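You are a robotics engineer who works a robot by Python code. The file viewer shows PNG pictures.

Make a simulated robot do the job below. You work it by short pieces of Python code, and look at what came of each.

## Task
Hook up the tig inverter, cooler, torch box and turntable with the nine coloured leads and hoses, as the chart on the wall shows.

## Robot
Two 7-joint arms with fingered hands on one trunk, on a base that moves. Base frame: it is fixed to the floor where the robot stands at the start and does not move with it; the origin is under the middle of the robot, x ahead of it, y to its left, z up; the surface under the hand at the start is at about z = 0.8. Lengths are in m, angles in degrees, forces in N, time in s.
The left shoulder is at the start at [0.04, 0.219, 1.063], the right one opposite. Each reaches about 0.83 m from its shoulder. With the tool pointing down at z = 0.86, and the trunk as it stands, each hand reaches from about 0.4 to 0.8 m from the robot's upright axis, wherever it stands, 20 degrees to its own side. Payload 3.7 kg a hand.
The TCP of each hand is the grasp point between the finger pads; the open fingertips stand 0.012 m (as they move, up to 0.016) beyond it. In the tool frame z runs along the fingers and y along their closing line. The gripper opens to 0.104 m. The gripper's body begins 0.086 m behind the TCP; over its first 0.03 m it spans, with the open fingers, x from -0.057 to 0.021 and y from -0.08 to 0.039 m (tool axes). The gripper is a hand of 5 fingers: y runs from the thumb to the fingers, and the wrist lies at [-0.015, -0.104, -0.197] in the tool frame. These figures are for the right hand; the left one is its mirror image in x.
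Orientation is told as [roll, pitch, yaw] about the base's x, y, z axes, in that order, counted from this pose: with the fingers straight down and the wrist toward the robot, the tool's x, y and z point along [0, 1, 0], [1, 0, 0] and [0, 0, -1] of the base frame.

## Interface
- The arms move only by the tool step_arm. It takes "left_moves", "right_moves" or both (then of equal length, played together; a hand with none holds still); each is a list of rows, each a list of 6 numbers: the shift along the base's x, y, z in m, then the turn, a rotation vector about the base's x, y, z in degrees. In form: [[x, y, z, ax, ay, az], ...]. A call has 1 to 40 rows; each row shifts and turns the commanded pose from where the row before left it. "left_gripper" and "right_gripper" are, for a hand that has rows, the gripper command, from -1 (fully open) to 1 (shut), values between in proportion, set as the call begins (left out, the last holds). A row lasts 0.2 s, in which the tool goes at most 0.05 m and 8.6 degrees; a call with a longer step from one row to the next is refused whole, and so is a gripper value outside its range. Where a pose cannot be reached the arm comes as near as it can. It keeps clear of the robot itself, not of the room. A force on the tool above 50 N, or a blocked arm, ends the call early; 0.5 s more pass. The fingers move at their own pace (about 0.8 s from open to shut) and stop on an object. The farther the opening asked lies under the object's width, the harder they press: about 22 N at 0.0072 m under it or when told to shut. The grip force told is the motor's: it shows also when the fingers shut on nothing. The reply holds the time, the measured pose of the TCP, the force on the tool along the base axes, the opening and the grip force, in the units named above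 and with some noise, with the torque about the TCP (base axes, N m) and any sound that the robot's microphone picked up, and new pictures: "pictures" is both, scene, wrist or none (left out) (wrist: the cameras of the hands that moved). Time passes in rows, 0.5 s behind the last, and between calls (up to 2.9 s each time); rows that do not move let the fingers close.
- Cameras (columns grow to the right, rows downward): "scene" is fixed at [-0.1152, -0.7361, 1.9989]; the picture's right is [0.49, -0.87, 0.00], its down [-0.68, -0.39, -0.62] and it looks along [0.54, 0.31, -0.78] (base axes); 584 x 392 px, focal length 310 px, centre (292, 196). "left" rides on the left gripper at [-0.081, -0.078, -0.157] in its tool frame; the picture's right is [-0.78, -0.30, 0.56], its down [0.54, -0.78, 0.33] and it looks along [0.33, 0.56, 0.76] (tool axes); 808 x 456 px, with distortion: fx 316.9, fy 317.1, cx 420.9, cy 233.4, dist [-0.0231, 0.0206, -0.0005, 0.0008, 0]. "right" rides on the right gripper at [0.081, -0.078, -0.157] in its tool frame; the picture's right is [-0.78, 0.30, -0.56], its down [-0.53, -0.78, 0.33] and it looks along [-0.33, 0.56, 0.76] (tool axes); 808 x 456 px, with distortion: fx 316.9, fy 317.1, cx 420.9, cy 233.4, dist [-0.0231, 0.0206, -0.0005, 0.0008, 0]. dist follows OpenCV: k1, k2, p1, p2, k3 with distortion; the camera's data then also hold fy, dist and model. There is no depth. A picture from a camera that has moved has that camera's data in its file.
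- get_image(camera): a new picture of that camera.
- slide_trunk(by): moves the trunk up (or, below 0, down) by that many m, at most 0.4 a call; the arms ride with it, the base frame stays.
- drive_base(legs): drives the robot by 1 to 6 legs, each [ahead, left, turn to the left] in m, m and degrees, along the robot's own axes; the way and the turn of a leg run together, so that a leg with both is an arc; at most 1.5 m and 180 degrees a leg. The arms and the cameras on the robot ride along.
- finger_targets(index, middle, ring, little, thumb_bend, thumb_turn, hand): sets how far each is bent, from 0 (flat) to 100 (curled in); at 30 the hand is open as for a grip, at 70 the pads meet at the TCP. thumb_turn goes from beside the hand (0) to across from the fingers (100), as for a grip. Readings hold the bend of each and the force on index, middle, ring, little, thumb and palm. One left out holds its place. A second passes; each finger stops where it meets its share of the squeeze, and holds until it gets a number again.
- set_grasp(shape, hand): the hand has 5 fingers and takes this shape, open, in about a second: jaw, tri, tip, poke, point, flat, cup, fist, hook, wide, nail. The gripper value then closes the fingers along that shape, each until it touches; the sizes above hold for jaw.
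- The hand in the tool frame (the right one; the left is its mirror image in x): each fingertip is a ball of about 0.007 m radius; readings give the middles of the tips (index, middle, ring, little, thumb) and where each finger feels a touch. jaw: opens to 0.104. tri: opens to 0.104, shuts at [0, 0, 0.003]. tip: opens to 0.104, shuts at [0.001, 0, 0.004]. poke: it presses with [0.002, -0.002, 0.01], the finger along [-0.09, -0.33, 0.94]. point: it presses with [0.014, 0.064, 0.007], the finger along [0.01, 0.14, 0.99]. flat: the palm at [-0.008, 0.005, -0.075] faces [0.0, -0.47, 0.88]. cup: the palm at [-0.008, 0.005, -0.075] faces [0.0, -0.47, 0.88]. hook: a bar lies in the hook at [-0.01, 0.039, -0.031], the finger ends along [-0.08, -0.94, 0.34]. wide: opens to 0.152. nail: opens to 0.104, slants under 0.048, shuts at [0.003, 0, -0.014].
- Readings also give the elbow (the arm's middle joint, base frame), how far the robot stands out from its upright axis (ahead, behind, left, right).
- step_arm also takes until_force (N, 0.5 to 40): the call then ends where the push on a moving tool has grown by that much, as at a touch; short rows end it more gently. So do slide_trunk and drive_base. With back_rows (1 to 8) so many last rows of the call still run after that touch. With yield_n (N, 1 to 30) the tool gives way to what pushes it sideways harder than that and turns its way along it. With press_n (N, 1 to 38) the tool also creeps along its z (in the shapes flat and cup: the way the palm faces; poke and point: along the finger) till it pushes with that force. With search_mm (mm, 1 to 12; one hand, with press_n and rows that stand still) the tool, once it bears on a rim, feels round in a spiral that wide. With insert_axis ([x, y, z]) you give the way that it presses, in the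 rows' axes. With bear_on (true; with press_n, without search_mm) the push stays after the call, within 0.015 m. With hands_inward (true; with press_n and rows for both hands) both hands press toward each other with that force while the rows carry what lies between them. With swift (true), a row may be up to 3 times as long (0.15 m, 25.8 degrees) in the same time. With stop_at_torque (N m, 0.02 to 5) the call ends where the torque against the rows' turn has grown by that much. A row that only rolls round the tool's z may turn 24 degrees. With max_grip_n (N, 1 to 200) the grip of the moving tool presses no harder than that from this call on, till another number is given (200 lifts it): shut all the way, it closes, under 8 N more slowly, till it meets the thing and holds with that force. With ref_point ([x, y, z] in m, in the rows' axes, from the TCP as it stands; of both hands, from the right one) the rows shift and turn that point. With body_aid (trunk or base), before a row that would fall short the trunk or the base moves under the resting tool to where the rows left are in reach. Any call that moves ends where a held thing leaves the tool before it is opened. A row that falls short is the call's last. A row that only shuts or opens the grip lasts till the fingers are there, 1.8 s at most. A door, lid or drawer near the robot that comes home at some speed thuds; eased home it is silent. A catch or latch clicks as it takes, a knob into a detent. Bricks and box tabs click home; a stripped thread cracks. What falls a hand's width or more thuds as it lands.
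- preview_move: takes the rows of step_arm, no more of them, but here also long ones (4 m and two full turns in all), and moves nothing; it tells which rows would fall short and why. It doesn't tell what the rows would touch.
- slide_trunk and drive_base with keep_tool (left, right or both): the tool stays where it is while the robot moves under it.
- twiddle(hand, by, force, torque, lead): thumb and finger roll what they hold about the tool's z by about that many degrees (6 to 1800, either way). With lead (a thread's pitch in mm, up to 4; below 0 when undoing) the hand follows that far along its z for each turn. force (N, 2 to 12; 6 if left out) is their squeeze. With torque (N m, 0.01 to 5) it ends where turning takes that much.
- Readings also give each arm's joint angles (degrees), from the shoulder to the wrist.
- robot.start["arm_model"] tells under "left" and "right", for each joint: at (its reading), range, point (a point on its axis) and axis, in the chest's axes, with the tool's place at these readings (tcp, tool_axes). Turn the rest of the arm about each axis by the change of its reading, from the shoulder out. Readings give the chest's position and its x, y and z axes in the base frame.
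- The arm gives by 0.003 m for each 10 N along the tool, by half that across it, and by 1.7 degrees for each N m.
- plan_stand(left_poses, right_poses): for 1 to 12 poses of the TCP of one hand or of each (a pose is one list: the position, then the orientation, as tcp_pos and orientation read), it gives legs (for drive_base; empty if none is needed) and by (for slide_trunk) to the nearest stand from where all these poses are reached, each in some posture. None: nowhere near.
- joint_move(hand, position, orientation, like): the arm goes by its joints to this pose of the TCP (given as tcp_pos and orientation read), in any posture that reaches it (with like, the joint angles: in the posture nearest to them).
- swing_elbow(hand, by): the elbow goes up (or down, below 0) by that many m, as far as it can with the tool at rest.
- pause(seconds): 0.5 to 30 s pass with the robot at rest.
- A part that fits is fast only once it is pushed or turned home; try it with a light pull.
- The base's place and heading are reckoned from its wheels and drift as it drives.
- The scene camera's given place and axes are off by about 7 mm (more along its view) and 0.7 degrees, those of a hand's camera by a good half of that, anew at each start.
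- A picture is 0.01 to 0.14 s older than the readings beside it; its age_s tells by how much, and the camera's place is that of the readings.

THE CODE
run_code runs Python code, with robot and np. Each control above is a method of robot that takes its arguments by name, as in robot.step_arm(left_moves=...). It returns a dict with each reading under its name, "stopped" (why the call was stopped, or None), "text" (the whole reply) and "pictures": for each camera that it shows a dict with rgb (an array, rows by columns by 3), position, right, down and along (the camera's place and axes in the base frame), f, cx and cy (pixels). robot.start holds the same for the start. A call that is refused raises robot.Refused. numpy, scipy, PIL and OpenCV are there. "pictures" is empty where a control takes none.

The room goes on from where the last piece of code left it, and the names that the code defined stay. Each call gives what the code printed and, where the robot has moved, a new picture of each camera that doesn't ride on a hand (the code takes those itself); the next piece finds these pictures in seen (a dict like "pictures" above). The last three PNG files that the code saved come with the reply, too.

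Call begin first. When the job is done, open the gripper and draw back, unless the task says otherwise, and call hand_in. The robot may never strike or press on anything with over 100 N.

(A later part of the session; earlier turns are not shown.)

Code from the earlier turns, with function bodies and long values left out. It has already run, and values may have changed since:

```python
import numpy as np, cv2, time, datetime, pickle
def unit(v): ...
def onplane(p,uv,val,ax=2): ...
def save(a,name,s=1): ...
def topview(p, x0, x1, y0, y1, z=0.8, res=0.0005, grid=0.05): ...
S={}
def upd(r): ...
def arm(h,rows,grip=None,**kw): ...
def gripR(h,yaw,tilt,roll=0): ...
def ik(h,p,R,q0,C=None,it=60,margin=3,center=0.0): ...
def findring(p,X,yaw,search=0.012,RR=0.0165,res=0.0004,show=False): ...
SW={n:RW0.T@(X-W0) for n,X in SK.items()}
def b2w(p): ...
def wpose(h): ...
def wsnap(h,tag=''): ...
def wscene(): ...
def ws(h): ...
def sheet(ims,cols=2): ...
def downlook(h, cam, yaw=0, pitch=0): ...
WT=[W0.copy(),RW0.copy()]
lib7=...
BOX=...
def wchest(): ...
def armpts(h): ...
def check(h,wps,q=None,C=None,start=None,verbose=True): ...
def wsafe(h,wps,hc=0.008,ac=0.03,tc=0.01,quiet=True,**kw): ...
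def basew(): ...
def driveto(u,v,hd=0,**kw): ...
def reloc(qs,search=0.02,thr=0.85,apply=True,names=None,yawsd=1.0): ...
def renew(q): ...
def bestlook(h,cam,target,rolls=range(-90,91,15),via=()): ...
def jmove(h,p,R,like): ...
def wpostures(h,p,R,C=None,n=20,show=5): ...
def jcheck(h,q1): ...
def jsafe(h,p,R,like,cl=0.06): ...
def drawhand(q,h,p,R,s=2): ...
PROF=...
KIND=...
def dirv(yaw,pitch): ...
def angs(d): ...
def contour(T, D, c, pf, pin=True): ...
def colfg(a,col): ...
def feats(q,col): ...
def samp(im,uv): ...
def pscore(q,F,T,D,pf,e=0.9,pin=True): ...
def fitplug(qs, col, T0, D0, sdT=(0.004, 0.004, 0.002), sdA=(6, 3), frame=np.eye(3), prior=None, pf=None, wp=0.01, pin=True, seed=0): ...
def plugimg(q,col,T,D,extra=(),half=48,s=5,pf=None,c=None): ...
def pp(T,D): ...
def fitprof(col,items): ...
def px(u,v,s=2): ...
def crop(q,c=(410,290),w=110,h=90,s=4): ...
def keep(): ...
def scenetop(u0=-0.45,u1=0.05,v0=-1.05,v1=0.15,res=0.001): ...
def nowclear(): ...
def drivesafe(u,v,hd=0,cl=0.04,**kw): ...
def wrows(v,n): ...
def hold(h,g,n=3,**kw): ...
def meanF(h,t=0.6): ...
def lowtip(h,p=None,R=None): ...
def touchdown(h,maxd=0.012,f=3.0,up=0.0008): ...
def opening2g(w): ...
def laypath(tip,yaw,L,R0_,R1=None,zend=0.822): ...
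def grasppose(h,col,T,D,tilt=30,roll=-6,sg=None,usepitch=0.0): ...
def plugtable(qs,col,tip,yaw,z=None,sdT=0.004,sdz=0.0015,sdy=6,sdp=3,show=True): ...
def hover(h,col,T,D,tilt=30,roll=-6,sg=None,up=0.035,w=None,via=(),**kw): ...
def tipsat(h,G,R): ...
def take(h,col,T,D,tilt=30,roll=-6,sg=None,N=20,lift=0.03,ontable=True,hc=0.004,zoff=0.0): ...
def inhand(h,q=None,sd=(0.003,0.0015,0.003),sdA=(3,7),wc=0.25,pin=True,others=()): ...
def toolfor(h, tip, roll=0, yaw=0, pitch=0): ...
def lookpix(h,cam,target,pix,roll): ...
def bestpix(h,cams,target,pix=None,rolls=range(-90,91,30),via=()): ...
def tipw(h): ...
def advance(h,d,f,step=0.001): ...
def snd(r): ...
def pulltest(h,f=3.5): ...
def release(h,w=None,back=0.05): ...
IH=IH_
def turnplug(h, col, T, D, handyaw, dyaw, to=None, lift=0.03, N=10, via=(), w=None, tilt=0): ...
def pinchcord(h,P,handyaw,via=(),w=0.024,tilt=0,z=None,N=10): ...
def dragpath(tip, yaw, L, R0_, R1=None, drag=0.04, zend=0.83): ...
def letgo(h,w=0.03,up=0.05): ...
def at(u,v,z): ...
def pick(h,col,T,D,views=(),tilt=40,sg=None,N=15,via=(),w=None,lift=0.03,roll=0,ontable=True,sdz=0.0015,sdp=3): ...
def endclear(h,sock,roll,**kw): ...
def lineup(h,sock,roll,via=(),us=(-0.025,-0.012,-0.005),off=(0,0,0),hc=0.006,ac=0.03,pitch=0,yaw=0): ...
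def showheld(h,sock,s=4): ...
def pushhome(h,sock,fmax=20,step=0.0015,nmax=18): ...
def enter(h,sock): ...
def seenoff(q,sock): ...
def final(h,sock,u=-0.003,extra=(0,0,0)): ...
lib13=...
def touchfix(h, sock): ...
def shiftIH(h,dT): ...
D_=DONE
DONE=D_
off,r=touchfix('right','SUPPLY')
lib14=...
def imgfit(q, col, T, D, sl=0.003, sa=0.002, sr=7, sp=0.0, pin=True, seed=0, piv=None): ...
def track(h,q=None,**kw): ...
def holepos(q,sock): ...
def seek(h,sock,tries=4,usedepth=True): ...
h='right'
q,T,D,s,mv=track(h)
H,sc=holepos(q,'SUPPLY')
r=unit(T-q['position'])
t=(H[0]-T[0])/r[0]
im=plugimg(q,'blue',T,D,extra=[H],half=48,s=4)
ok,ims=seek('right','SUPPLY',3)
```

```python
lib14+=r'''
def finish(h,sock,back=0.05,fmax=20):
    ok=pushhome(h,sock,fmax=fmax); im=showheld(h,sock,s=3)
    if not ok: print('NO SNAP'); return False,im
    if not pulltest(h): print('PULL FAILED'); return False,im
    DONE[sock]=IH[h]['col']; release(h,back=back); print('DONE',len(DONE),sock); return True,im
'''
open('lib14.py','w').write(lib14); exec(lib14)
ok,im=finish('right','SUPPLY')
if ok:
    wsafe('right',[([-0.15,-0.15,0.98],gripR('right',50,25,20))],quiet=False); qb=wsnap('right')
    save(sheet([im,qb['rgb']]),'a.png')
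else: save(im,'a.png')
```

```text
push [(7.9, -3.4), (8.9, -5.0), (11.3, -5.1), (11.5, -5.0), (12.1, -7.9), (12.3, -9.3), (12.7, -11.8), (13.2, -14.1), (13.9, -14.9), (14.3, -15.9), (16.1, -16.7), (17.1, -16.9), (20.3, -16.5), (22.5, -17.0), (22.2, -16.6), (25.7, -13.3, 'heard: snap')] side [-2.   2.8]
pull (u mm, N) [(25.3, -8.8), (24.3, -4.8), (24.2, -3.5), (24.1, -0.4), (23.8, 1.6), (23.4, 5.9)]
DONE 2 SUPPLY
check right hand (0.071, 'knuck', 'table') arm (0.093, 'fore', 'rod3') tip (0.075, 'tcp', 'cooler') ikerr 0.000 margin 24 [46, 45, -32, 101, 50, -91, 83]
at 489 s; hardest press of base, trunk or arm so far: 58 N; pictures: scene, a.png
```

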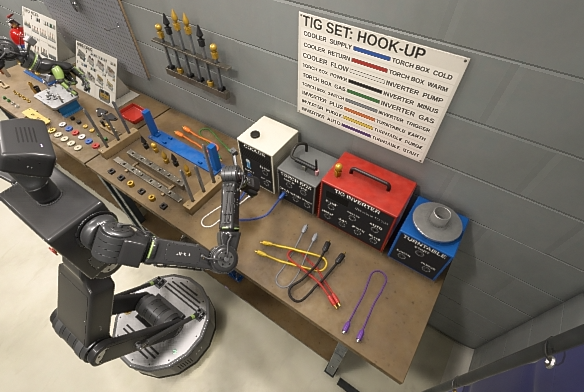

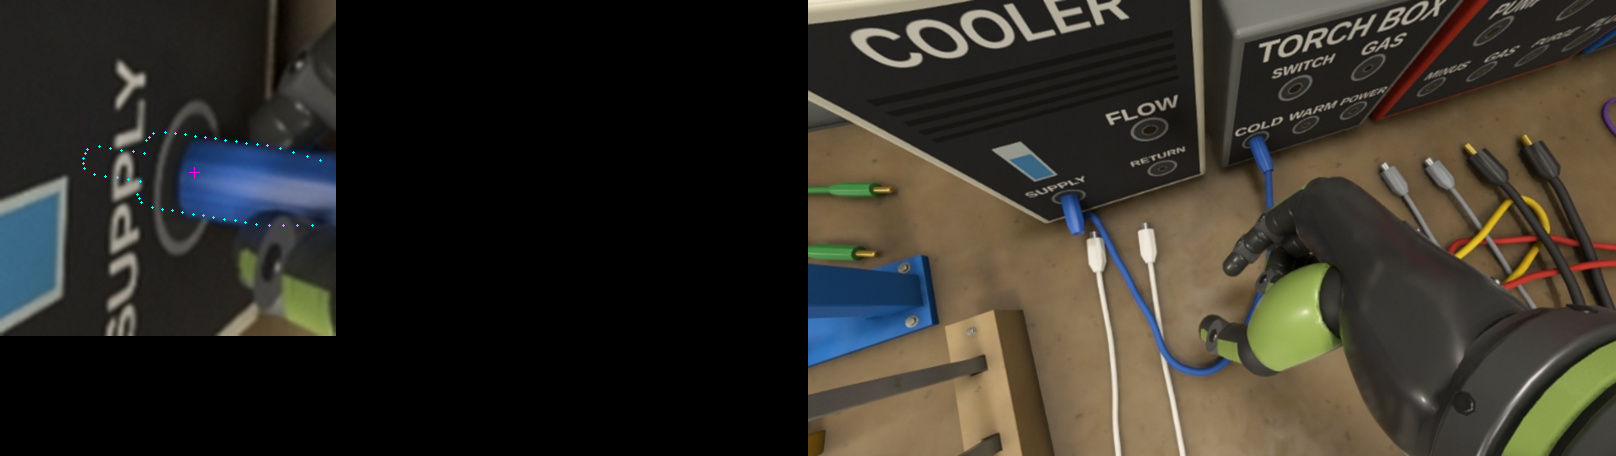

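```python
keep()
upd(robot.set_grasp(shape='tri',hand='right')); hold('right',opening2g(0.03),2)
wsafe('right',[([-0.18,-0.18,1.0],gripR('right',90,10))],quiet=False)
drivesafe(-0.75,-0.20,0); q0=wsnap('right'); reloc([q0],search=0.025); q0=renew(q0)
wsafe('right',[([-0.40,-0.50,0.93],gripR('right',90,0))],quiet=False); q1=wsnap('right')
wsafe('right',[([-0.40,-0.62,0.93],gripR('right',110,0))],quiet=False); q2=wsnap('right'); ws('right')
save(sheet([topview(q,-0.44,-0.24,-0.66,-0.42,z=0.805,res=0.0004,grid=0.02) for q in (q1,q2)]),'a.png')
```

```text
check right hand (0.115, 'knuck', 'cooler') arm (0.208, 'upper', 'table') tip (0.145, 'tcp', 'cooler') ikerr 0.000 margin 25 [43, 57, -32, 110, 57, -76, 39]
drive clearance (0.148, 'right knuck', 'cooler')
base [-0.754 -0.202  0.056]
reloc n=6 rms 0.02 px  du 1.1 dv -1.2 mm yaw 0.11 dz 0.1 ['MINUS', 'POWER', 'PUMP', 'SWITCH', 'TGAS', 'WARM']
check right hand (0.159, 'curl', 'table') arm (0.252, 'upper', 'screen') tip (0.119, 'tcp', 'table') ikerr 0.000 margin 3 [13, 86, -33, 140, 39, -61, 64]
check right hand (0.159, 'curl', 'table') arm (0.249, 'upper', 'screen') tip (0.119, 'tcp', 'table') ikerr 0.000 margin 6 [-20, 128, -33, 119, 75, 11, 29]
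right w [-0.4014 -0.6201  0.9263] F [ 0.2 -0.7  0.4] T [0.0, 0.0, -0.05] open 0.0305 ff [0.0, 0.0, 0.0, 0.1, 0.1, 0.0] q [-17, 127, -34, 119, 76, 8, 27] elb [-0.649 -0.683  1.374]
at 503 s; hardest press of base, trunk or arm so far: 58 N; pictures: scene, a.png
```

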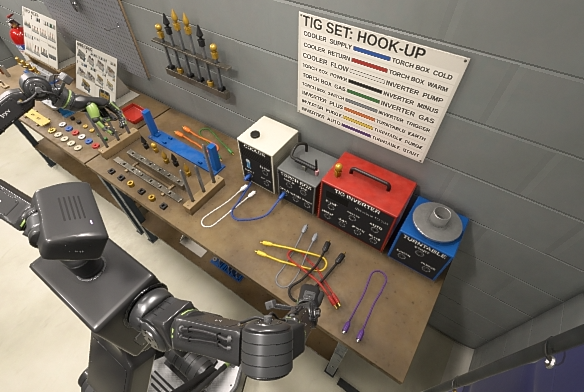

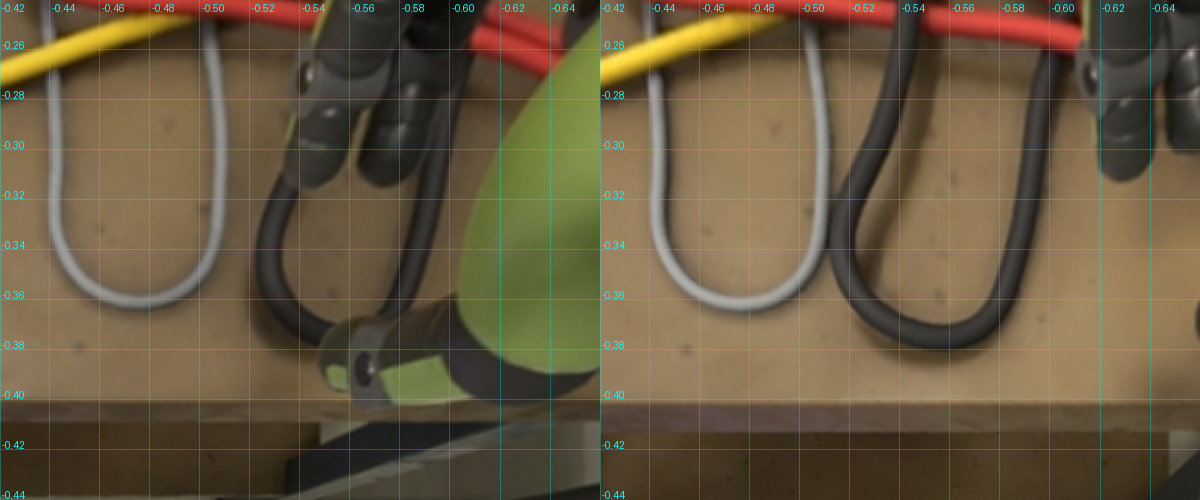

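```python
BOX['table'][0]=-0.40
wsafe('right',[([-0.28,-0.56,0.95],gripR('right',90,0))],quiet=False)
drivesafe(-0.85,-0.15,0); upd(robot.swing_elbow(hand='right',by=-0.12)); ws('right')
wsafe('right',[([-0.22,-0.52,0.95],gripR('right',80,15))],quiet=False); q0=wsnap('right'); reloc([q0]); ws('right')
qa=pinchcord('right',[-0.378,-0.551],88,w=0.028); print(S['right_fingertips'])
p,R=wpose('right'); wsafe('right',[(p+[0.0,0,0.05],R)],step=0.01,tc=0); q1=wsnap('right')
wsafe('right',[(p+[0.01,0,0.14],R)],step=0.01); q2=wsnap('right')
save(sheet([qa['rgb'],q2['rgb']]),'a.png')
```

```text
check right hand (0.159, 'curl', 'table') arm (0.253, 'upper', 'screen') tip (0.119, 'tcp', 'table') ikerr 0.000 margin 19 [-47, 114, 23, 113, 59, -34, 62]
drive clearance (0.133, 'right tcp', 'table')
base [-0.853 -0.155 -0.152]
right w [-0.3742 -0.511   0.9512] F [ 0.1 -0.3  0.5] T [0.01, -0.01, 0.0] open 0.0305 ff [0.1, 0.0, 0.0, 0.2, 0.0, 0.2] q [-66, 105, 50, 113, 60, -45, 51] elb [-0.718 -0.67   1.241]
check right hand (0.171, 'curl', 'table') arm (0.29, 'fore', 'table') tip (0.139, 'tcp', 'table') ikerr 0.000 margin 1 [-65, 140, 21, 70, 149, -15, 5]
reloc n=10 rms 0.09 px  du -0.6 dv 0.8 mm yaw 0.13 dz -0.5 ['AUTO', 'EARTH', 'IGAS', 'IPURGE', 'MINUS', 'POWER', 'PUMP', 'START', 'TRIGGER', 'WARM']
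right w [-0.2195 -0.5202  0.9485] F [-0.8 -0.3  0.4] T [-0.03, -0.03, -0.02] open 0.0305 ff [0.0, 0.1, 0.1, 0.0, 0.1, 0.0] q [-66, 137, 28, 71, 131, -18, 18] elb [-0.586 -0.58   1.29 ]
check right hand (0.083, 'curl', 'table') arm (0.224, 'fore', 'table') tip (0.043, 'tcp', 'table') ikerr 0.000 margin 1 [-58, 146, -9, 103, 146, 21, 0]
touch False tips low [0.8002 0.8005 0.8026]
right w [-0.3773 -0.5478  0.8122] F [ 0.7 -0.9  0.8] T [0.01, 0.0, -0.01] open 0.0007 ff [0.0, 0.0, 0.0, 0.0, 0.0, 0.0] q [-66, 141, -2, 99, 154, 21, -12] elb [-0.574 -0.57   1.292]
[[0.0094, 0.0057, 0.004], [-0.0075, 0.0079, 0.0053], [-0.0246, -0.0059, -0.0594], [-0.0357, -0.0076, -0.0643], [-0.0005, -0.0146, 0.0048]]
at 522 s; hardest press of base, trunk or arm so far: 58 N; pictures: scene, a.png
```

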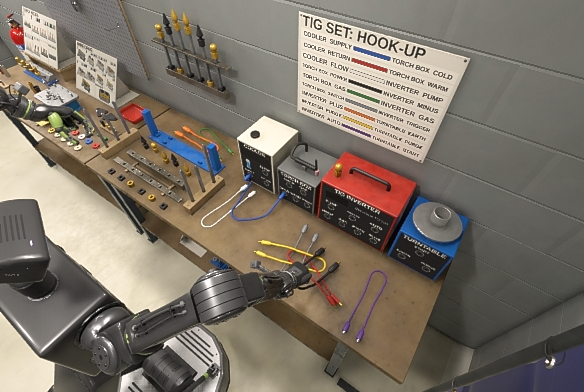

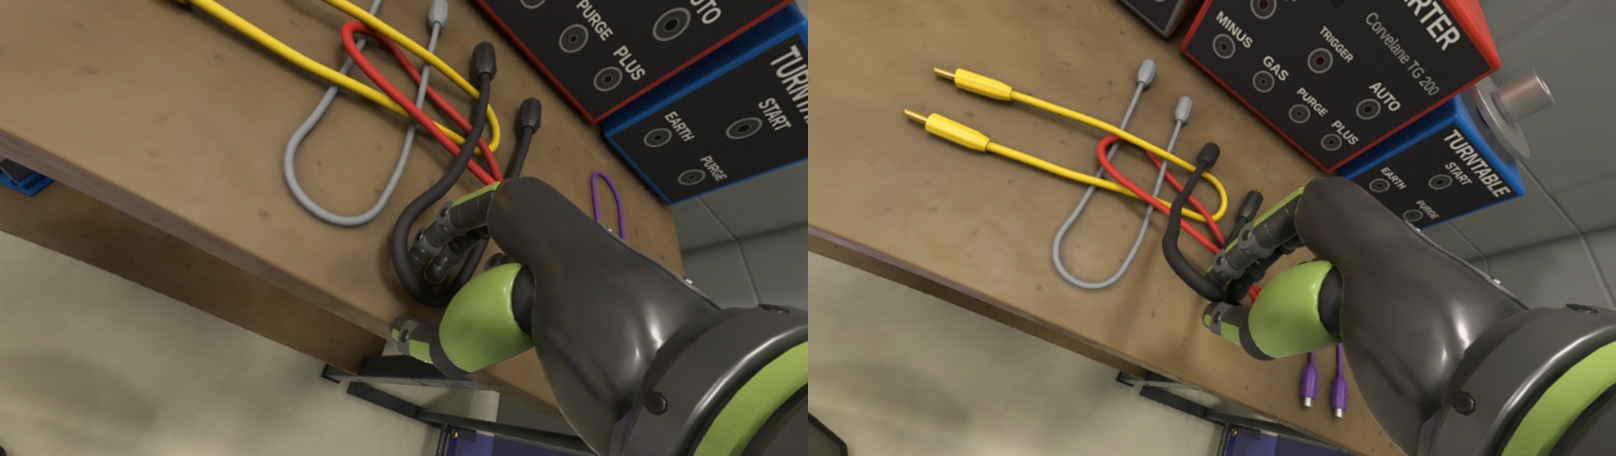

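```python
p,R=wpose('right'); ws('right')
wsafe('right',[([-0.33,-0.55,1.06],R)],step=0.012,quiet=False); q1=wsnap('right'); ws('right')
wsafe('right',[([-0.29,-0.55,1.21],R)],step=0.012,quiet=False); q2=wsnap('right'); ws('right'); print(meanF('right'))
save(sheet([q1['rgb'],q2['rgb']]),'a.png')
```

```text
right w [-0.3673 -0.5482  0.9517] F [ 1.1 -0.7 -1.3] T [-0.01, 0.0, -0.02] open 0.0 ff [0.1, 0.1, 0.1, 0.0, 0.0, 0.1] q [-40, 145, -11, 107, 154, 7, -8] elb [-0.633 -0.556  1.398]
check right hand (0.198, 'curl', 'table') arm (0.331, 'fore', 'table') tip (0.159, 'tcp', 'table') ikerr 0.000 margin 1 [-28, 146, -8, 99, 149, -13, -2]
right w [-0.3293 -0.5515  1.0594] F [ 0.   0.  -0.9] T [-0.06, 0.01, 0.0] open 0.0 ff [0.0, 0.2, 0.0, 0.1, 0.0, 0.0] q [-28, 142, -3, 99, 131, -17, 12] elb [-0.678 -0.567  1.423]
check right hand (0.291, 'knuck', 'inv') arm (0.417, 'upper', 'screen') tip (0.267, 'tcp', 'table') ikerr 0.000 margin 4 [-25, 143, 11, 78, 140, -45, 3]
right w [-0.29   -0.5497  1.2122] F [-0.4 -0.3 -2.1] T [0.01, -0.04, 0.03] open 0.0 ff [0.0, 0.1, 0.0, 0.0, 0.1, 0.0] q [-27, 135, 24, 78, 125, -51, 11] elb [-0.691 -0.586  1.406]
[ 0.3675 -0.3427 -1.64  ]
at 531 s; hardest press of base, trunk or arm so far: 58 N; pictures: scene, a.png
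```

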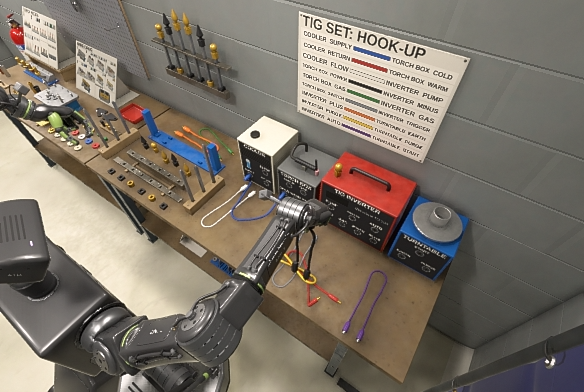

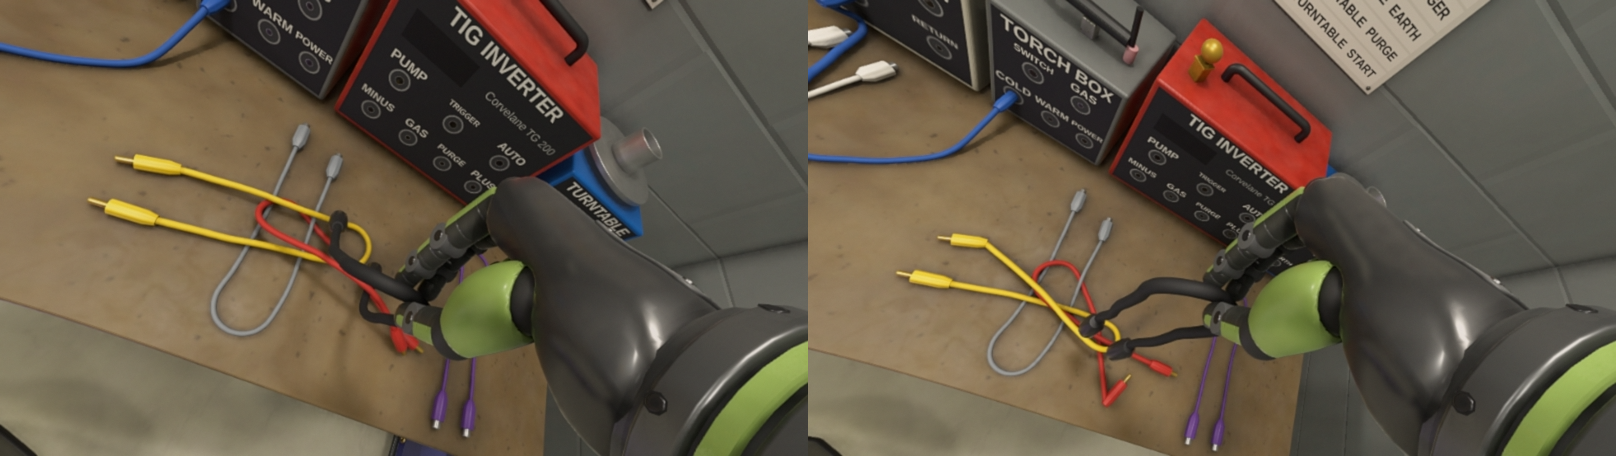

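```python
wsafe('right',[([-0.29,-0.55,1.25],R)],step=0.012,quiet=False); q1=wsnap('right')
wsafe('right',[([-0.32,-0.40,1.25],gripR('right',110,0))],step=0.015,ang=4,quiet=False); upd(robot.pause(seconds=1)); q2=wsnap('right'); ws('right')
w=dragpath([-0.345,-0.08],90,0.35,gripR('right',180,0),drag=0.03)
check('right',[(w[0][0]+[0,0,0.05],w[0][1])]+w)
o=wpostures('right',w[0][0],w[0][1]); o=wpostures('right',w[-1][0],w[-1][1])
save(sheet([q1['rgb'],q2['rgb']]),'a.png')
```

```text
check right hand (0.329, 'knuck', 'inv') arm (0.404, 'upper', 'screen') tip (0.323, 'tcp', 'inv') ikerr 0.000 margin 9 [-27, 137, 26, 72, 128, -57, 8]
check right hand (0.34, 'knuck', 'finial') arm (0.406, 'upper', 'screen') tip (0.335, 'tcp', 'inv') ikerr 0.000 margin 6 [-27, 140, 37, 87, 129, -55, 7]
right w [-0.3236 -0.4012  1.2522] F [-0.7  0.7 -2.1] T [0.0, -0.01, 0.0] open 0.0 ff [0.1, 0.0, 0.0, 0.1, 0.0, 0.0] q [-28, 138, 42, 87, 125, -57, 9] elb [-0.684 -0.571  1.419]
check right hand (0.059, 'curl', 'table') arm (0.246, 'fore', 'table') tip (0.019, 'tcp', 'table') ikerr 0.212 margin 1 [-65, 136, 24, 90, 163, -36, -102]
    [116, 5, -107, 61, -36, 62, 136] 28 elb [-0.52 -0.38  1.35] (0.332, 'fore', 'rod3')
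    [93, 2, -62, 61, 98, -84, -30] 25 elb [-0.49 -0.36  1.24] (0.327, 'fore', 'rod3')
    [115, 5, -104, 61, 141, -64, -42] 23 elb [-0.52 -0.38  1.34] (0.331, 'fore', 'rod3')
    [82, -7, -36, 61, 73, -99, -31] 16 elb [-0.5  -0.32  1.18] (0.323, 'fore', 'rod3')
    [69, 48, -90, 63, -56, 64, 90] 51 elb [-0.6  -0.59  1.13] (0.177, 'fore', 'table')
    [50, 43, -51, 63, -82, 79, 96] 36 elb [-0.62 -0.57  1.06] (0.174, 'fore', 'table')
    [46, 40, -42, 63, 91, -83, -84] 32 elb [-0.62 -0.56  1.05] (0.173, 'fore', 'table')
    [81, -10, 114, 63, -73, -95, -148] 13 elb [-0.5  -0.33  1.16] (0.179, 'fore', 'table')
    [94, 0, 144, 63, 79, 77, 31] 3 elb [-0.49 -0.38  1.22] (0.182, 'fore', 'table')
at 541 s; hardest press of base, trunk or arm so far: 58 N; pictures: scene, a.png
```

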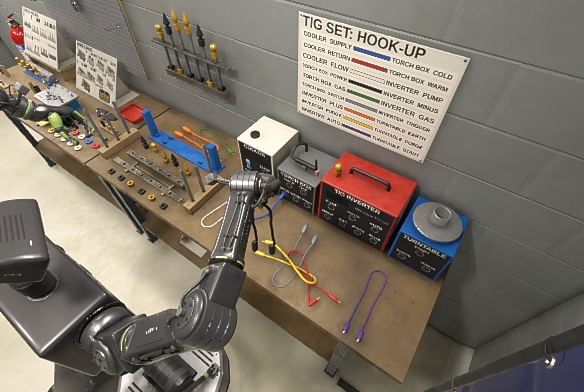

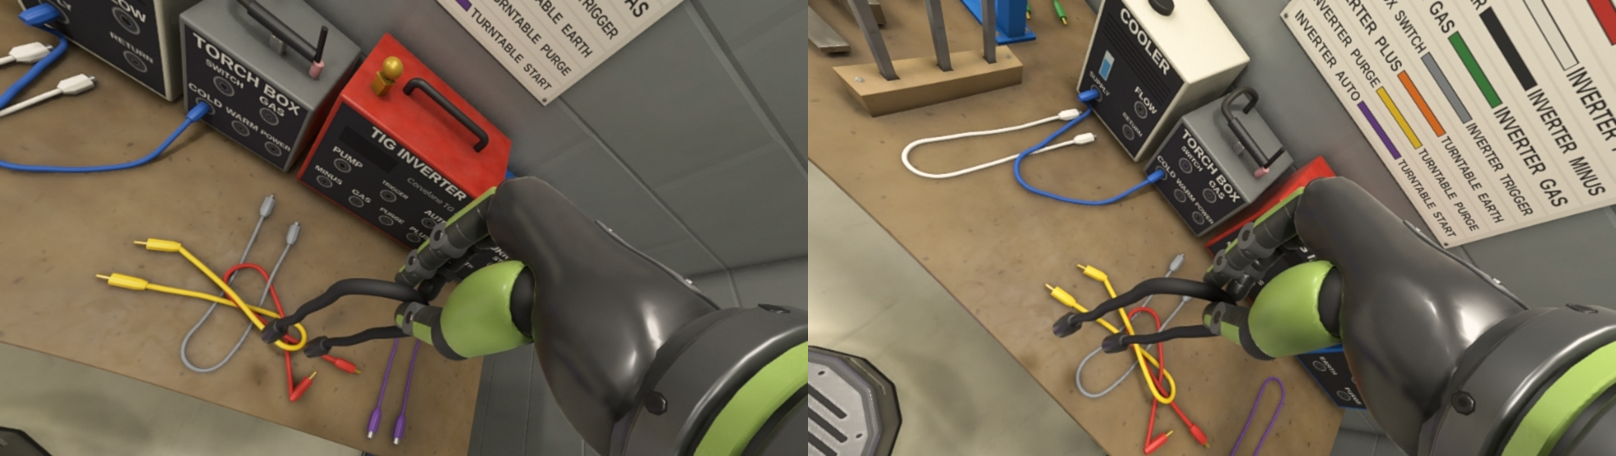

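```python
p,R=wpose('right')
o=wpostures('right',p,R,n=30,show=8)
for like in [[120,40,-90,87,100,-70,10],[100,45,-55,87,80,-90,10],[140,40,-120,87,120,-60,10]]:
    q,e,_=ik('right',p,R,like,wchest()); print(np.round(q),e); jcheck('right',q)
```

```text
[113, 51, -78, 88, 92, -85, 19] 30 elb [-0.62 -0.6   1.3 ] (0.382, 'upper', 'screen')
    [96, 46, -51, 88, 79, -99, 17] 16 elb [-0.58 -0.59  1.25] (0.4, 'upper', 'screen')
    [-37, 132, 57, 88, 114, -65, 14] 15 elb [-0.67 -0.59  1.38] (0.394, 'upper', 'screen')
    [113, 51, -77, 88, -88, 86, -161] 11 elb [-0.62 -0.6   1.3 ] (0.382, 'upper', 'screen')
    [153, -18, 140, 88, -115, -64, -68] 5 elb [-0.66 -0.28  1.47] (0.51, 'fore', 'finial')
    [154, 40, -143, 88, 129, -55, 7] 4 elb [-0.69 -0.56  1.43] (0.422, 'upper', 'screen')
    [154, -16, 144, 88, 61, 61, 114] 3 elb [-0.66 -0.29  1.48] (0.511, 'fore', 'finial')
[124.  52. -93.  88.  99. -78.  18.] 1.3951805126515075e-06
jcheck (0.26, 'wrist', 'screen') [-0.43 -0.67  1.17] [-0.32 -0.4   1.29]
[ 99.  47. -56.  88.  82. -96.  18.] 2.1073374127686374e-05
jcheck (0.271, 'wrist', 'screen') [-0.43 -0.67  1.17] [-0.32 -0.4   1.29]
[ 144.   47. -125.   88.  116.  -64.   13.] 9.070196333039158e-05
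jcheck (0.252, 'wrist', 'screen') [-0.42 -0.66  1.16] [-0.32 -0.39  1.29]
at 541 s; hardest press of base, trunk or arm so far: 58 N; pictures: none, as the robot has not moved
```

```python
wsafe('right',[([-0.26,-0.38,1.31],gripR('right',110,0))],step=0.015,quiet=False); ws('right')
p,R=wpose('right')
r=jsafe('right',p,R,[115,35,-75,60,90,-80,5]); upd(robot.pause(seconds=2)); print(meanF('right'))
q2=wsnap('right'); save(q2['rgb'],'a.png')
check('right',[(w[0][0]+[0,0,0.05],w[0][1])]+w)
```

```text
check right hand (0.339, 'knuck', 'finial') arm (0.425, 'upper', 'screen') tip (0.345, 'tcp', 'finial') ikerr 0.000 margin 1 [-49, 146, 72, 60, 113, -76, 5]
right w [-0.2589 -0.3792  1.3102] F [-0.2  0.7 -1.8] T [-0.05, -0.01, 0.01] open 0.0 ff [0.0, 0.0, 0.0, 0.0, 0.0, 0.0] q [-47, 147, 68, 60, 116, -74, 5] elb [-0.608 -0.529  1.394]
[117.  35. -77.  60.  91. -88.   8.] 0.0
jcheck (0.141, 'wrist', 'screen') [-0.47 -0.81  1.13] [-0.26 -0.38  1.39]
Traceback (most recent call last):
  File "code76", line 4, in <module>
    r=jsafe('right',p,R,[115,35,-75,60,90,-80,5]); upd(robot.pause(seconds=2)); print(meanF('right'))
Refused: it found no way there; nothing moved
at 546 s; hardest press of base, trunk or arm so far: 58 N; pictures: scene
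```

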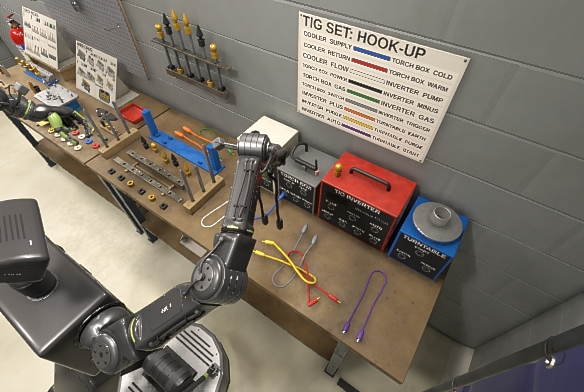

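```python
c0,Rc=wchest(); print(c0,basew())
for bu,bv in [(-0.72,-0.15),(-0.72,-0.05),(-0.72,0.05)]:
    C=(np.array([bu,bv,c0[2]]),np.eye(3)); d=np.array([bu-c0[0],bv-c0[1],0]); p,R=wpose('right')
    for P in [[-0.30,bv-0.40,1.25],[-0.33,bv-0.45,1.24],[-0.36,bv-0.48,1.24]]:
        print(bu,bv,P); c=check('right',[(P,R)],C=C,start=(p+d,R))
        if bv==-0.15:
            _,_,pts=ik('right',P,R,c['q'],C); sh=pts[1]; wv=pts[5]-sh; a=np.degrees(np.arccos(unit(wv)@unit(pts[3]-sh))); b=np.degrees(np.arccos(unit(wv)@[0,-1,0])); print('   cone',a,'angle to side',b)
```

```text
[-0.848  -0.1505  1.2093] (np.float64(-0.851351794818758), np.float64(-0.15366505141621067), np.float64(-0.27887217357107197))
-0.72 -0.15 [-0.3, -0.55, 1.25]
check right hand (0.258, 'knuck', 'finial') arm (0.314, 'upper', 'screen') tip (0.247, 'tcp', 'finial') ikerr 0.000 margin 4 [-30, 103, 65, 96, 107, -85, 1]
   cone 41.985227352047104 angle to side 57.90877752666122
-0.72 -0.15 [-0.33, -0.6, 1.24]
check right hand (0.258, 'knuck', 'finial') arm (0.305, 'upper', 'screen') tip (0.247, 'tcp', 'finial') ikerr 0.000 margin 4 [-27, 96, 66, 94, 105, -91, -6]
   cone 41.293242314317055 angle to side 50.414907385971574
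-0.72 -0.15 [-0.36, -0.63, 1.24]
check right hand (0.258, 'knuck', 'finial') arm (0.301, 'upper', 'screen') tip (0.247, 'tcp', 'finial') ikerr 0.000 margin 4 [-23, 91, 68, 93, 103, -98, -10]
   cone 40.812732747491204 angle to side 45.6686126628002
-0.72 -0.05 [-0.3, -0.45, 1.25]
check right hand (0.282, 'knuck', 'finial') arm (0.39, 'fore', 'chart') tip (0.262, 'tcp', 'torchtop') ikerr 0.000 margin 4 [-30, 103, 65, 96, 107, -85, 1]
-0.72 -0.05 [-0.33, -0.5, 1.24]
check right hand (0.281, 'knuck', 'finial') arm (0.39, 'fore', 'chart') tip (0.262, 'tcp', 'torchtop') ikerr 0.000 margin 4 [-27, 96, 66, 94, 105, -91, -6]
-0.72 -0.05 [-0.36, -0.53, 1.24]
check right hand (0.282, 'knuck', 'finial') arm (0.39, 'fore', 'chart') tip (0.263, 'tcp', 'torchtop') ikerr 0.000 margin 4 [-23, 91, 68, 93, 103, -98, -10]
-0.72 0.05 [-0.3, -0.35000000000000003, 1.25]
check right hand (0.284, 'curl', 'torchtop') arm (0.39, 'fore', 'chart') tip (0.264, 'tcp', 'torchtop') ikerr 0.000 margin 4 [-30, 103, 65, 96, 107, -85, 1]
-0.72 0.05 [-0.33, -0.4, 1.24]
check right hand (0.283, 'curl', 'torchtop') arm (0.39, 'fore', 'chart') tip (0.264, 'tcp', 'torchtop') ikerr 0.000 margin 4 [-27, 96, 66, 94, 105, -91, -6]
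-0.72 0.05 [-0.36, -0.43, 1.24]
check right hand (0.284, 'curl', 'torchtop') arm (0.39, 'fore', 'chart') tip (0.264, 'tcp', 'torchtop') ikerr 0.000 margin 4 [-23, 91, 68, 93, 103, -98, -10]
at 546 s; hardest press of base, trunk or arm so far: 58 N; pictures: none, as the robot has not moved
```

```python
p,R=wpose('right'); wsafe('right',[([-0.32,-0.50,1.27],R)],step=0.02,quiet=False)
drivesafe(-0.72,0.0,0)
wsafe('right',[([-0.32,-0.46,1.25],R)],step=0.02,quiet=False); ws('right'); p,R=wpose('right')
q0=np.array(S['right_joint angles']); like=q0.copy(); like[0]+=110; like[2]-=110; like[1]=80
r=jsafe('right',p,R,like); upd(robot.pause(seconds=1)); print(meanF('right'))
q2=wsnap('right'); save(q2['rgb'],'a.png')
```

```text
check right hand (0.34, 'knuck', 'finial') arm (0.366, 'upper', 'screen') tip (0.346, 'tcp', 'finial') ikerr 0.000 margin 3 [-42, 125, 66, 76, 112, -75, -1]
drive clearance (0.257, 'right tcp', 'torchtop')
base [-0.716  0.009  0.221]
check right hand (0.269, 'knuck', 'finial') arm (0.417, 'fore', 'finial') tip (0.275, 'tcp', 'torchtop') ikerr 0.000 margin 22 [-28, 97, 68, 89, 105, -93, -10]
right w [-0.3203 -0.4613  1.2494] F [ 0.5  0.3 -2. ] T [0.0, 0.01, 0.04] open 0.0 ff [0.0, 0.1, 0.1, 0.0, 0.0, 0.0] q [-26, 98, 66, 89, 105, -93, -10] elb [-0.639 -0.521  1.261]
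[  91.   80.  -43.   88.   96. -102.   -8.] 0.0001
jcheck (0.337, 'tcp', 'inv') [-0.35 -0.5   1.23] [-0.32 -0.46  1.25]
right w [-0.3192 -0.4615  1.2499] F [ 0.7 -0.5 -0.7] T [-0.03, -0.01, -0.01] open 0.0 ff [0.0, 0.0, 0.1, 0.1, 0.1, 0.1] q [86, 80, -37, 89, 95, -103, -8] elb [-0.607 -0.521  1.223]
[ 0.2293  0.0177 -1.85  ]
at 565 s; hardest press of base, trunk or arm so far: 58 N; pictures: scene, a.png
```

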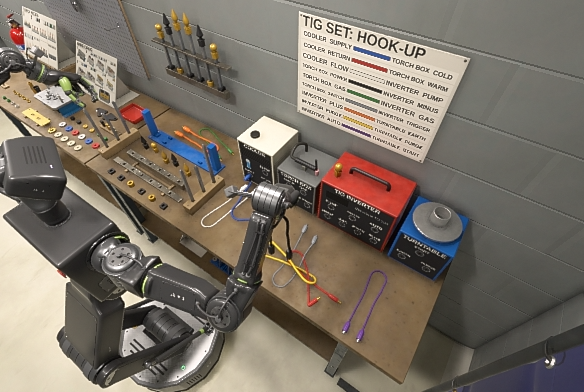

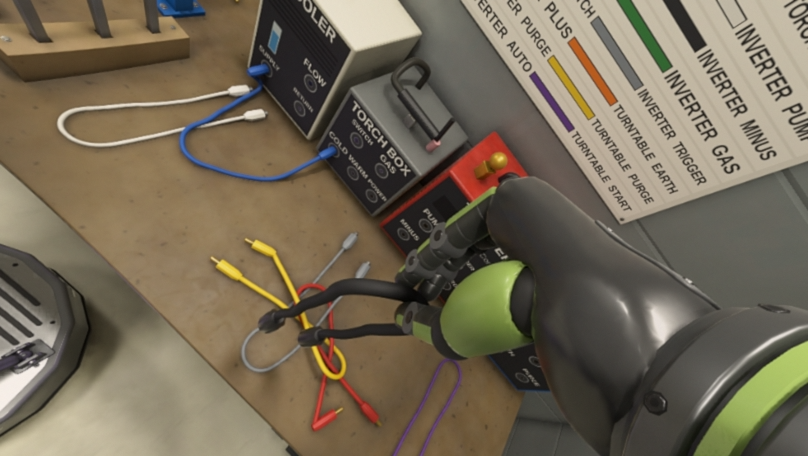

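```python
wsafe('right',[([-0.24,-0.30,1.22],gripR('right',130,0))],step=0.02,quiet=False); ws('right')
drivesafe(-0.80,0.0,0)
RL=gripR('right',172,0)
w=dragpath([-0.30,-0.11],82,0.305,RL,drag=0.03,zend=0.828)
check('right',[(w[0][0]+[0,0,0.05],w[0][1])]+w)
wsafe('right',[(w[0][0]+[0,-0.02,0.04],w[0][1])],step=0.02,ang=5,quiet=False); upd(robot.pause(seconds=1.5)); ws('right'); q1=wsnap('right')
s=wscene(); save(sheet([q1['rgb'],crop(s,c=(230,215),w=76,h=76,s=3)]),'a.png')
```

```text
check right hand (0.276, 'knuck', 'torchtop') arm (0.36, 'upper', 'table') tip (0.291, 'tcp', 'torchtop') ikerr 0.000 margin 12 [85, 59, -42, 92, 94, -98, -6]
right w [-0.242  -0.2983  1.2173] F [-0.5  0.5 -1.8] T [0.05, -0.04, 0.02] open 0.0 ff [0.1, 0.0, 0.0, 0.0, 0.0, 0.0] q [86, 60, -44, 93, 95, -96, -6] elb [-0.506 -0.475  1.218]
drive clearance (0.282, 'right knuck', 'torchtop')
base [-0.799 -0.001  0.021]
check right hand (0.057, 'curl', 'table') arm (0.173, 'fore', 'table') tip (0.017, 'tcp', 'table') ikerr 0.000 margin 19 [43, 57, -47, 59, 107, -79, -94]
check right hand (0.199, 'knuck', 'rod3') arm (0.34, 'upper', 'table') tip (0.19, 'tcp', 'rod3') ikerr 0.000 margin 19 [83, 31, -51, 81, 99, -93, -30]
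right w [-0.2929 -0.1006  1.1578] F [-0.1 -0.3 -1.2] T [-0.02, 0.01, -0.01] open 0.0 ff [0.0, 0.0, 0.0, 0.0, 0.0, 0.1] q [84, 31, -52, 82, 99, -92, -30] elb [-0.48  -0.37   1.199]
at 580 s; hardest press of base, trunk or arm so far: 58 N; pictures: scene, a.png
```

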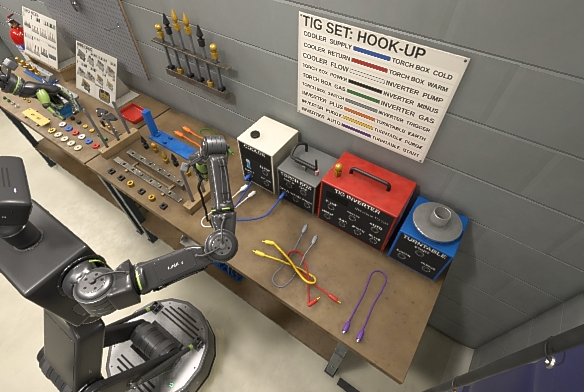

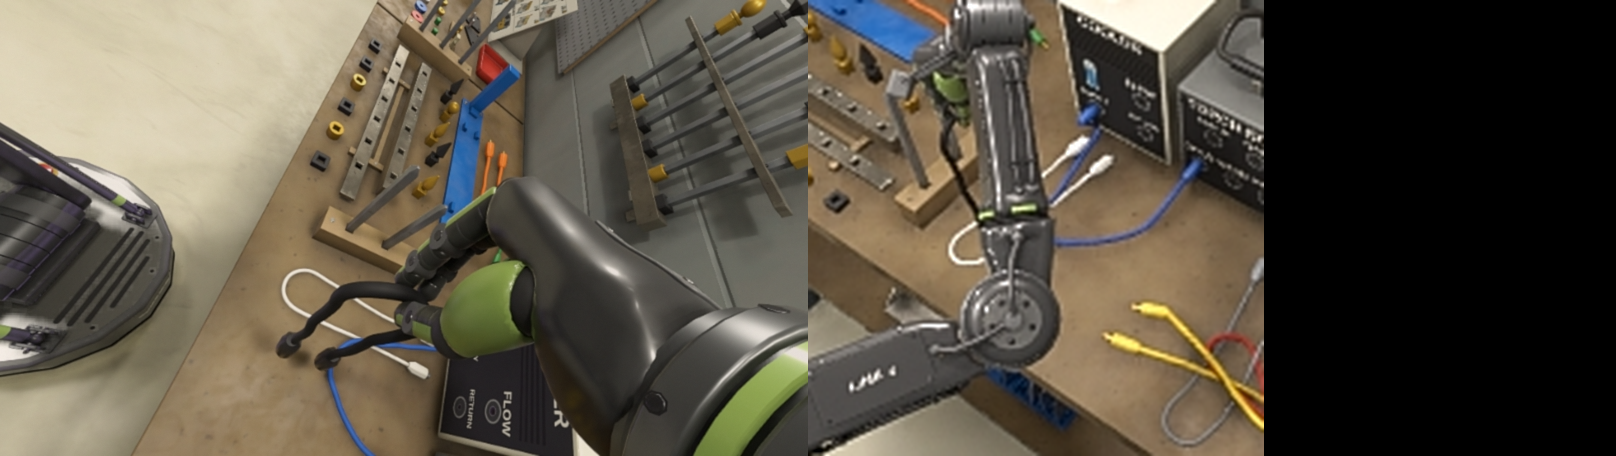

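```python
print(onplane(q1,(284,348),0.87),onplane(q1,(325,360),0.87))
w=dragpath([-0.305,-0.11],83,0.305,RL,drag=0.03,zend=0.828)
wsafe('right',w[:5],step=0.015,quiet=False); q2=wsnap('right')
wsafe('right',w[5:],step=0.012,quiet=False,tc=0); q3=wsnap('right')
letgo('right',0.032,0.07); ws('right')
def overview(h,cams,yaw=0,pitch=0):
    out=[]
    for cam in cams:
        tp,tR=downlook(h,cam,yaw,pitch); wsafe(h,[(tp,tR)]); out.append(wsnap(h))
    return out
wsafe('right',[([-0.30,-0.45,1.0],gripR('right',110,0))],quiet=False)
O=overview('right',[[-0.33,-0.60,1.22]],0,12); reloc(O,search=0.025); O=[renew(q) for q in O]
save(topview(O[0],-0.43,0.0,-0.85,0.0,z=0.808,res=0.0006),'a.png')
```

```text
[-0.3014 -0.1208  0.87  ] [-0.2453 -0.1213  0.87  ]
check right hand (0.158, 'knuck', 'rod3') arm (0.288, 'fore', 'table') tip (0.139, 'tcp', 'table') ikerr 0.000 margin 24 [52, 63, -47, 78, 108, -84, -74]
check right hand (0.057, 'curl', 'table') arm (0.173, 'fore', 'table') tip (0.017, 'tcp', 'table') ikerr 0.000 margin 31 [43, 57, -48, 59, 107, -79, -94]
right w [-0.3425 -0.41    0.8974] F [-0.2 -0.2 -1.1] T [0.02, -0.03, -0.01] open 0.032 ff [0.1, 0.0, 0.0, 0.0, 0.1, 0.1] q [46, 62, -45, 69, 108, -84, -86] elb [-0.634 -0.494  1.115]
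check right hand (0.136, 'curl', 'table') arm (0.25, 'fore', 'table') tip (0.096, 'tcp', 'table') ikerr 0.000 margin 33 [50, 76, -44, 88, 90, -60, -14]
reloc n=6 rms 0.05 px  du 2.1 dv 2.8 mm yaw 0.02 dz 0.6 ['EARTH', 'IGAS', 'IPURGE', 'MINUS', 'PLUS', 'POWER']
at 601 s; hardest press of base, trunk or arm so far: 58 N; pictures: scene, a.png
```

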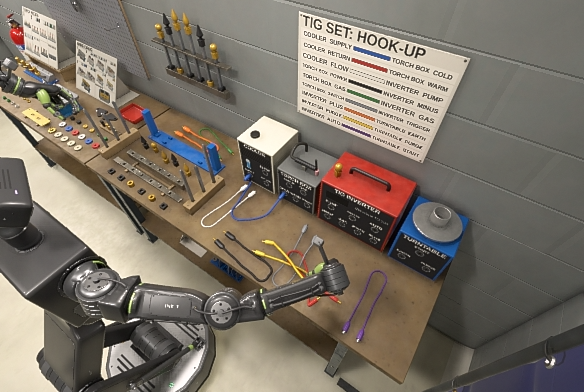

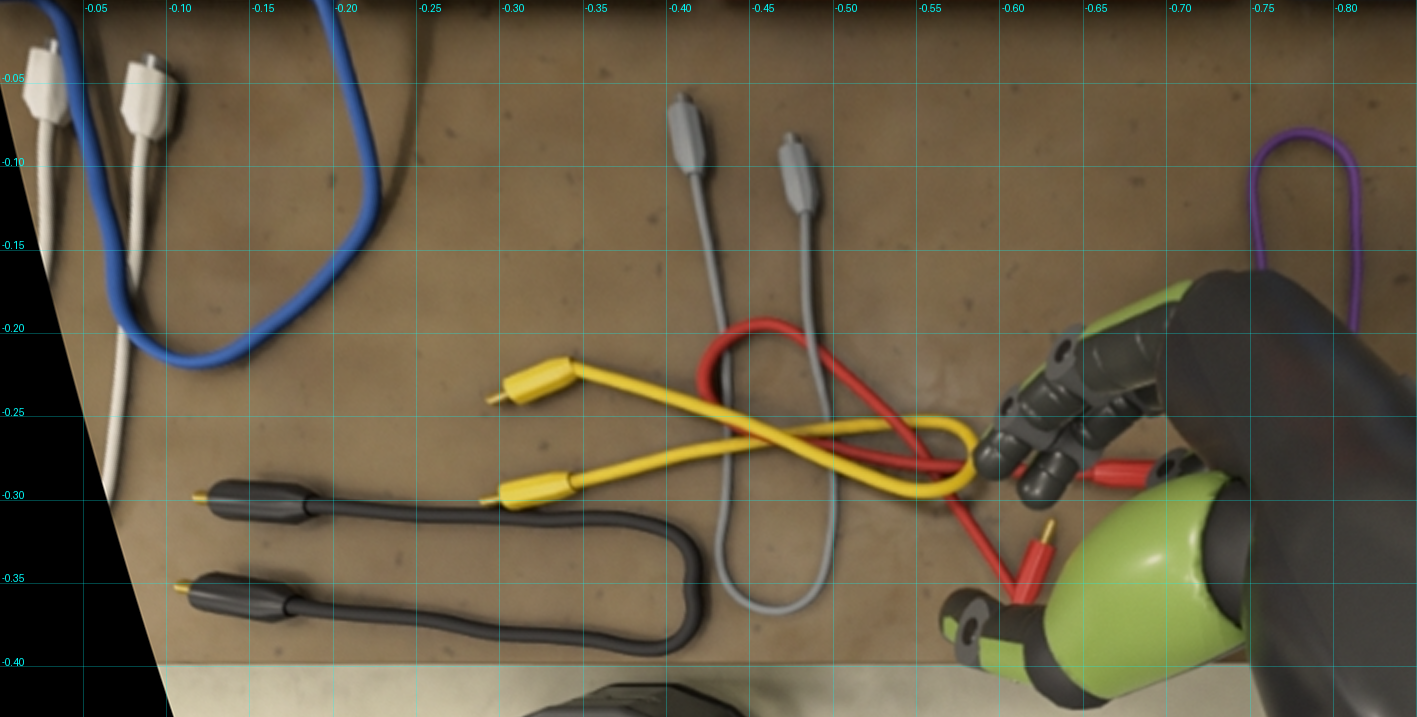

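```python
lib7=lib7.replace("bh=ba=bt=(9,'',''); worst=0; mm=999","bh=ba=bt=(9,'',''); worst=0; mm=999; q2=0").replace("mm=min(mm,margin(h,q))","mm=min(mm,margin(h,q)); q2=max(q2,q[1])").replace("margin=mm,q=q)","margin=mm,q=q,q2=q2)").replace("'ikerr %.3f margin %d'%(worst,mm)","'ikerr %.3f margin %d q2max %d'%(worst,mm,q2)").replace("    if not wprev(h,wps,**{k:v for k,v in kw.items() if k in('step','ang')}): raise","    if h=='right' and c['q2']>86: raise RuntimeError('shoulder near its flip: %s'%c)\n    if not wprev(h,wps,**{k:v for k,v in kw.items() if k in('step','ang')}): raise")
open('lib7.py','w').write(lib7); B_=BOX; exec(lib7); BOX=B_
wsafe('right',[([-0.22,-0.45,0.98],gripR('right',90,10))],quiet=False)
upd(robot.swing_elbow(hand='right',by=-0.09)); ws('right')
drivesafe(-0.72,-0.40,0); q0=wsnap('right'); reloc([q0],search=0.025); q0=renew(q0); ws('right')
save(topview(q0,-0.43,0.0,-1.0,-0.55,z=0.805,res=0.0007),'a.png')
```

```text
check right hand (0.179, 'knuck', 'inv') arm (0.299, 'fore', 'inv') tip (0.169, 'tcp', 'table') ikerr 0.000 margin 27 q2max 66 [58, 61, -47, 70, 79, -61, 4]
right w [-0.2182 -0.4486  0.9792] F [ 0.  -0.6 -0.8] T [0.0, -0.02, -0.01] open 0.032 ff [0.0, 0.1, 0.0, 0.0, 0.0, 0.0] q [43, 41, -1, 71, 49, -82, -7] elb [-0.584 -0.428  1.051]
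drive clearance (0.1, 'right knuck', 'turn')
base [-0.723 -0.412  0.198]
reloc n=5 rms 0.03 px  du 0.5 dv -1.4 mm yaw 0.24 dz -0.3 ['AUTO', 'EARTH', 'IGAS', 'IPURGE', 'PLUS']
right w [-0.1375 -0.8535  0.9794] F [-0.3  1.5 -0.2] T [0.02, -0.03, 0.01] open 0.032 ff [0.0, 0.0, 0.1, 0.1, 0.0, 0.0] q [43, 41, -1, 71, 49, -82, -7] elb [-0.503 -0.833  1.052]
at 608 s; hardest press of base, trunk or arm so far: 58 N; pictures: scene, a.png
```

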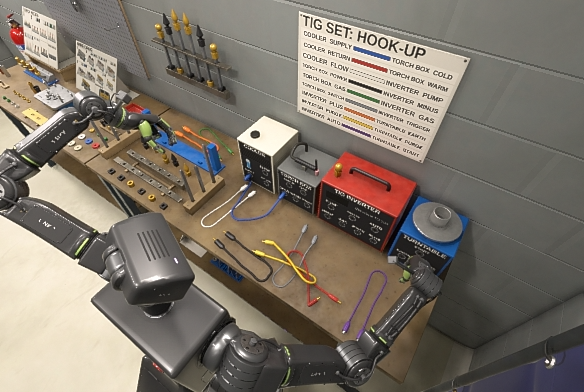

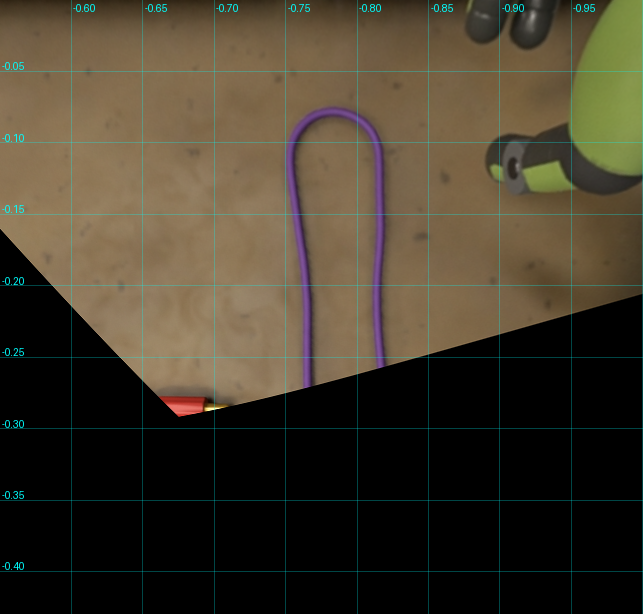

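```python
qa=pinchcord('right',[-0.078,-0.784],90,w=0.024); print(S['right_fingertips'])
p,R=wpose('right'); wsafe('right',[(p+[-0.0,0,0.05],R)],step=0.01,tc=0); q1=wsnap('right')
wsafe('right',[([-0.10,-0.78,0.96],R),([-0.19,-0.77,1.15],R)],step=0.012,quiet=False); upd(robot.pause(seconds=1)); q2=wsnap('right'); ws('right')
save(sheet([q1['rgb'],q2['rgb']]),'a.png')
w=dragpath([-0.34,-0.66],90,0.305,gripR('right',5,10),drag=0.02,zend=0.826)
c=check('right',[(w[0][0]+[0,0,0.03],w[0][1])]+w)
```

```text
check right hand (0.037, 'knuck', 'turn') arm (0.124, 'fore', 'screen') tip (0.043, 'tcp', 'table') ikerr 0.000 margin 35 q2max 39 [43, 28, -13, 58, 32, -62, -5]
STOPPED: stopped in row 11 (right hand): the force on the tool changed by as much as was asked; the commanded pose now lies on the row's line, as far along as the tool got
touch True tips low [0.804  0.8018 0.8038]
right w [-0.077  -0.7822  0.8146] F [3.6 2.7 3. ] T [-0.03, 0.02, 0.01] open 0.0002 ff [0.0, 0.0, 0.1, 0.0, 0.1, 0.0] q [42, 26, -13, 53, 32, -56, -6] elb [-0.472 -0.762  1.01 ]
[[0.0085, 0.0003, 0.0031], [-0.0086, 0.0026, 0.0051], [-0.0249, -0.0071, -0.0585], [-0.0356, -0.0082, -0.0649], [-0.0001, -0.0071, 0.0031]]
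check right hand (0.043, 'knuck', 'turn') arm (0.154, 'fore', 'inv') tip (0.072, 'tcp', 'table') ikerr 0.000 margin 2 q2max 38 [60, 39, -7, 96, 42, -112, 10]
right w [-0.1864 -0.769   1.1502] F [-0.4 -0.   0.5] T [0.0, 0.02, 0.03] open 0.0002 ff [0.0, 0.1, 0.0, 0.0, 0.1, 0.1] q [62, 43, -14, 95, 48, -108, 14] elb [-0.465 -0.837  1.118]
check right hand (0.042, 'knuck', 'screen') arm (0.045, 'upper', 'screen') tip (0.015, 'tcp', 'table') ikerr 0.000 margin 1 q2max 88 [103, 78, -144, 101, 40, -61, 138]
at 627 s; hardest press of base, trunk or arm so far: 58 N; pictures: scene, a.png
```

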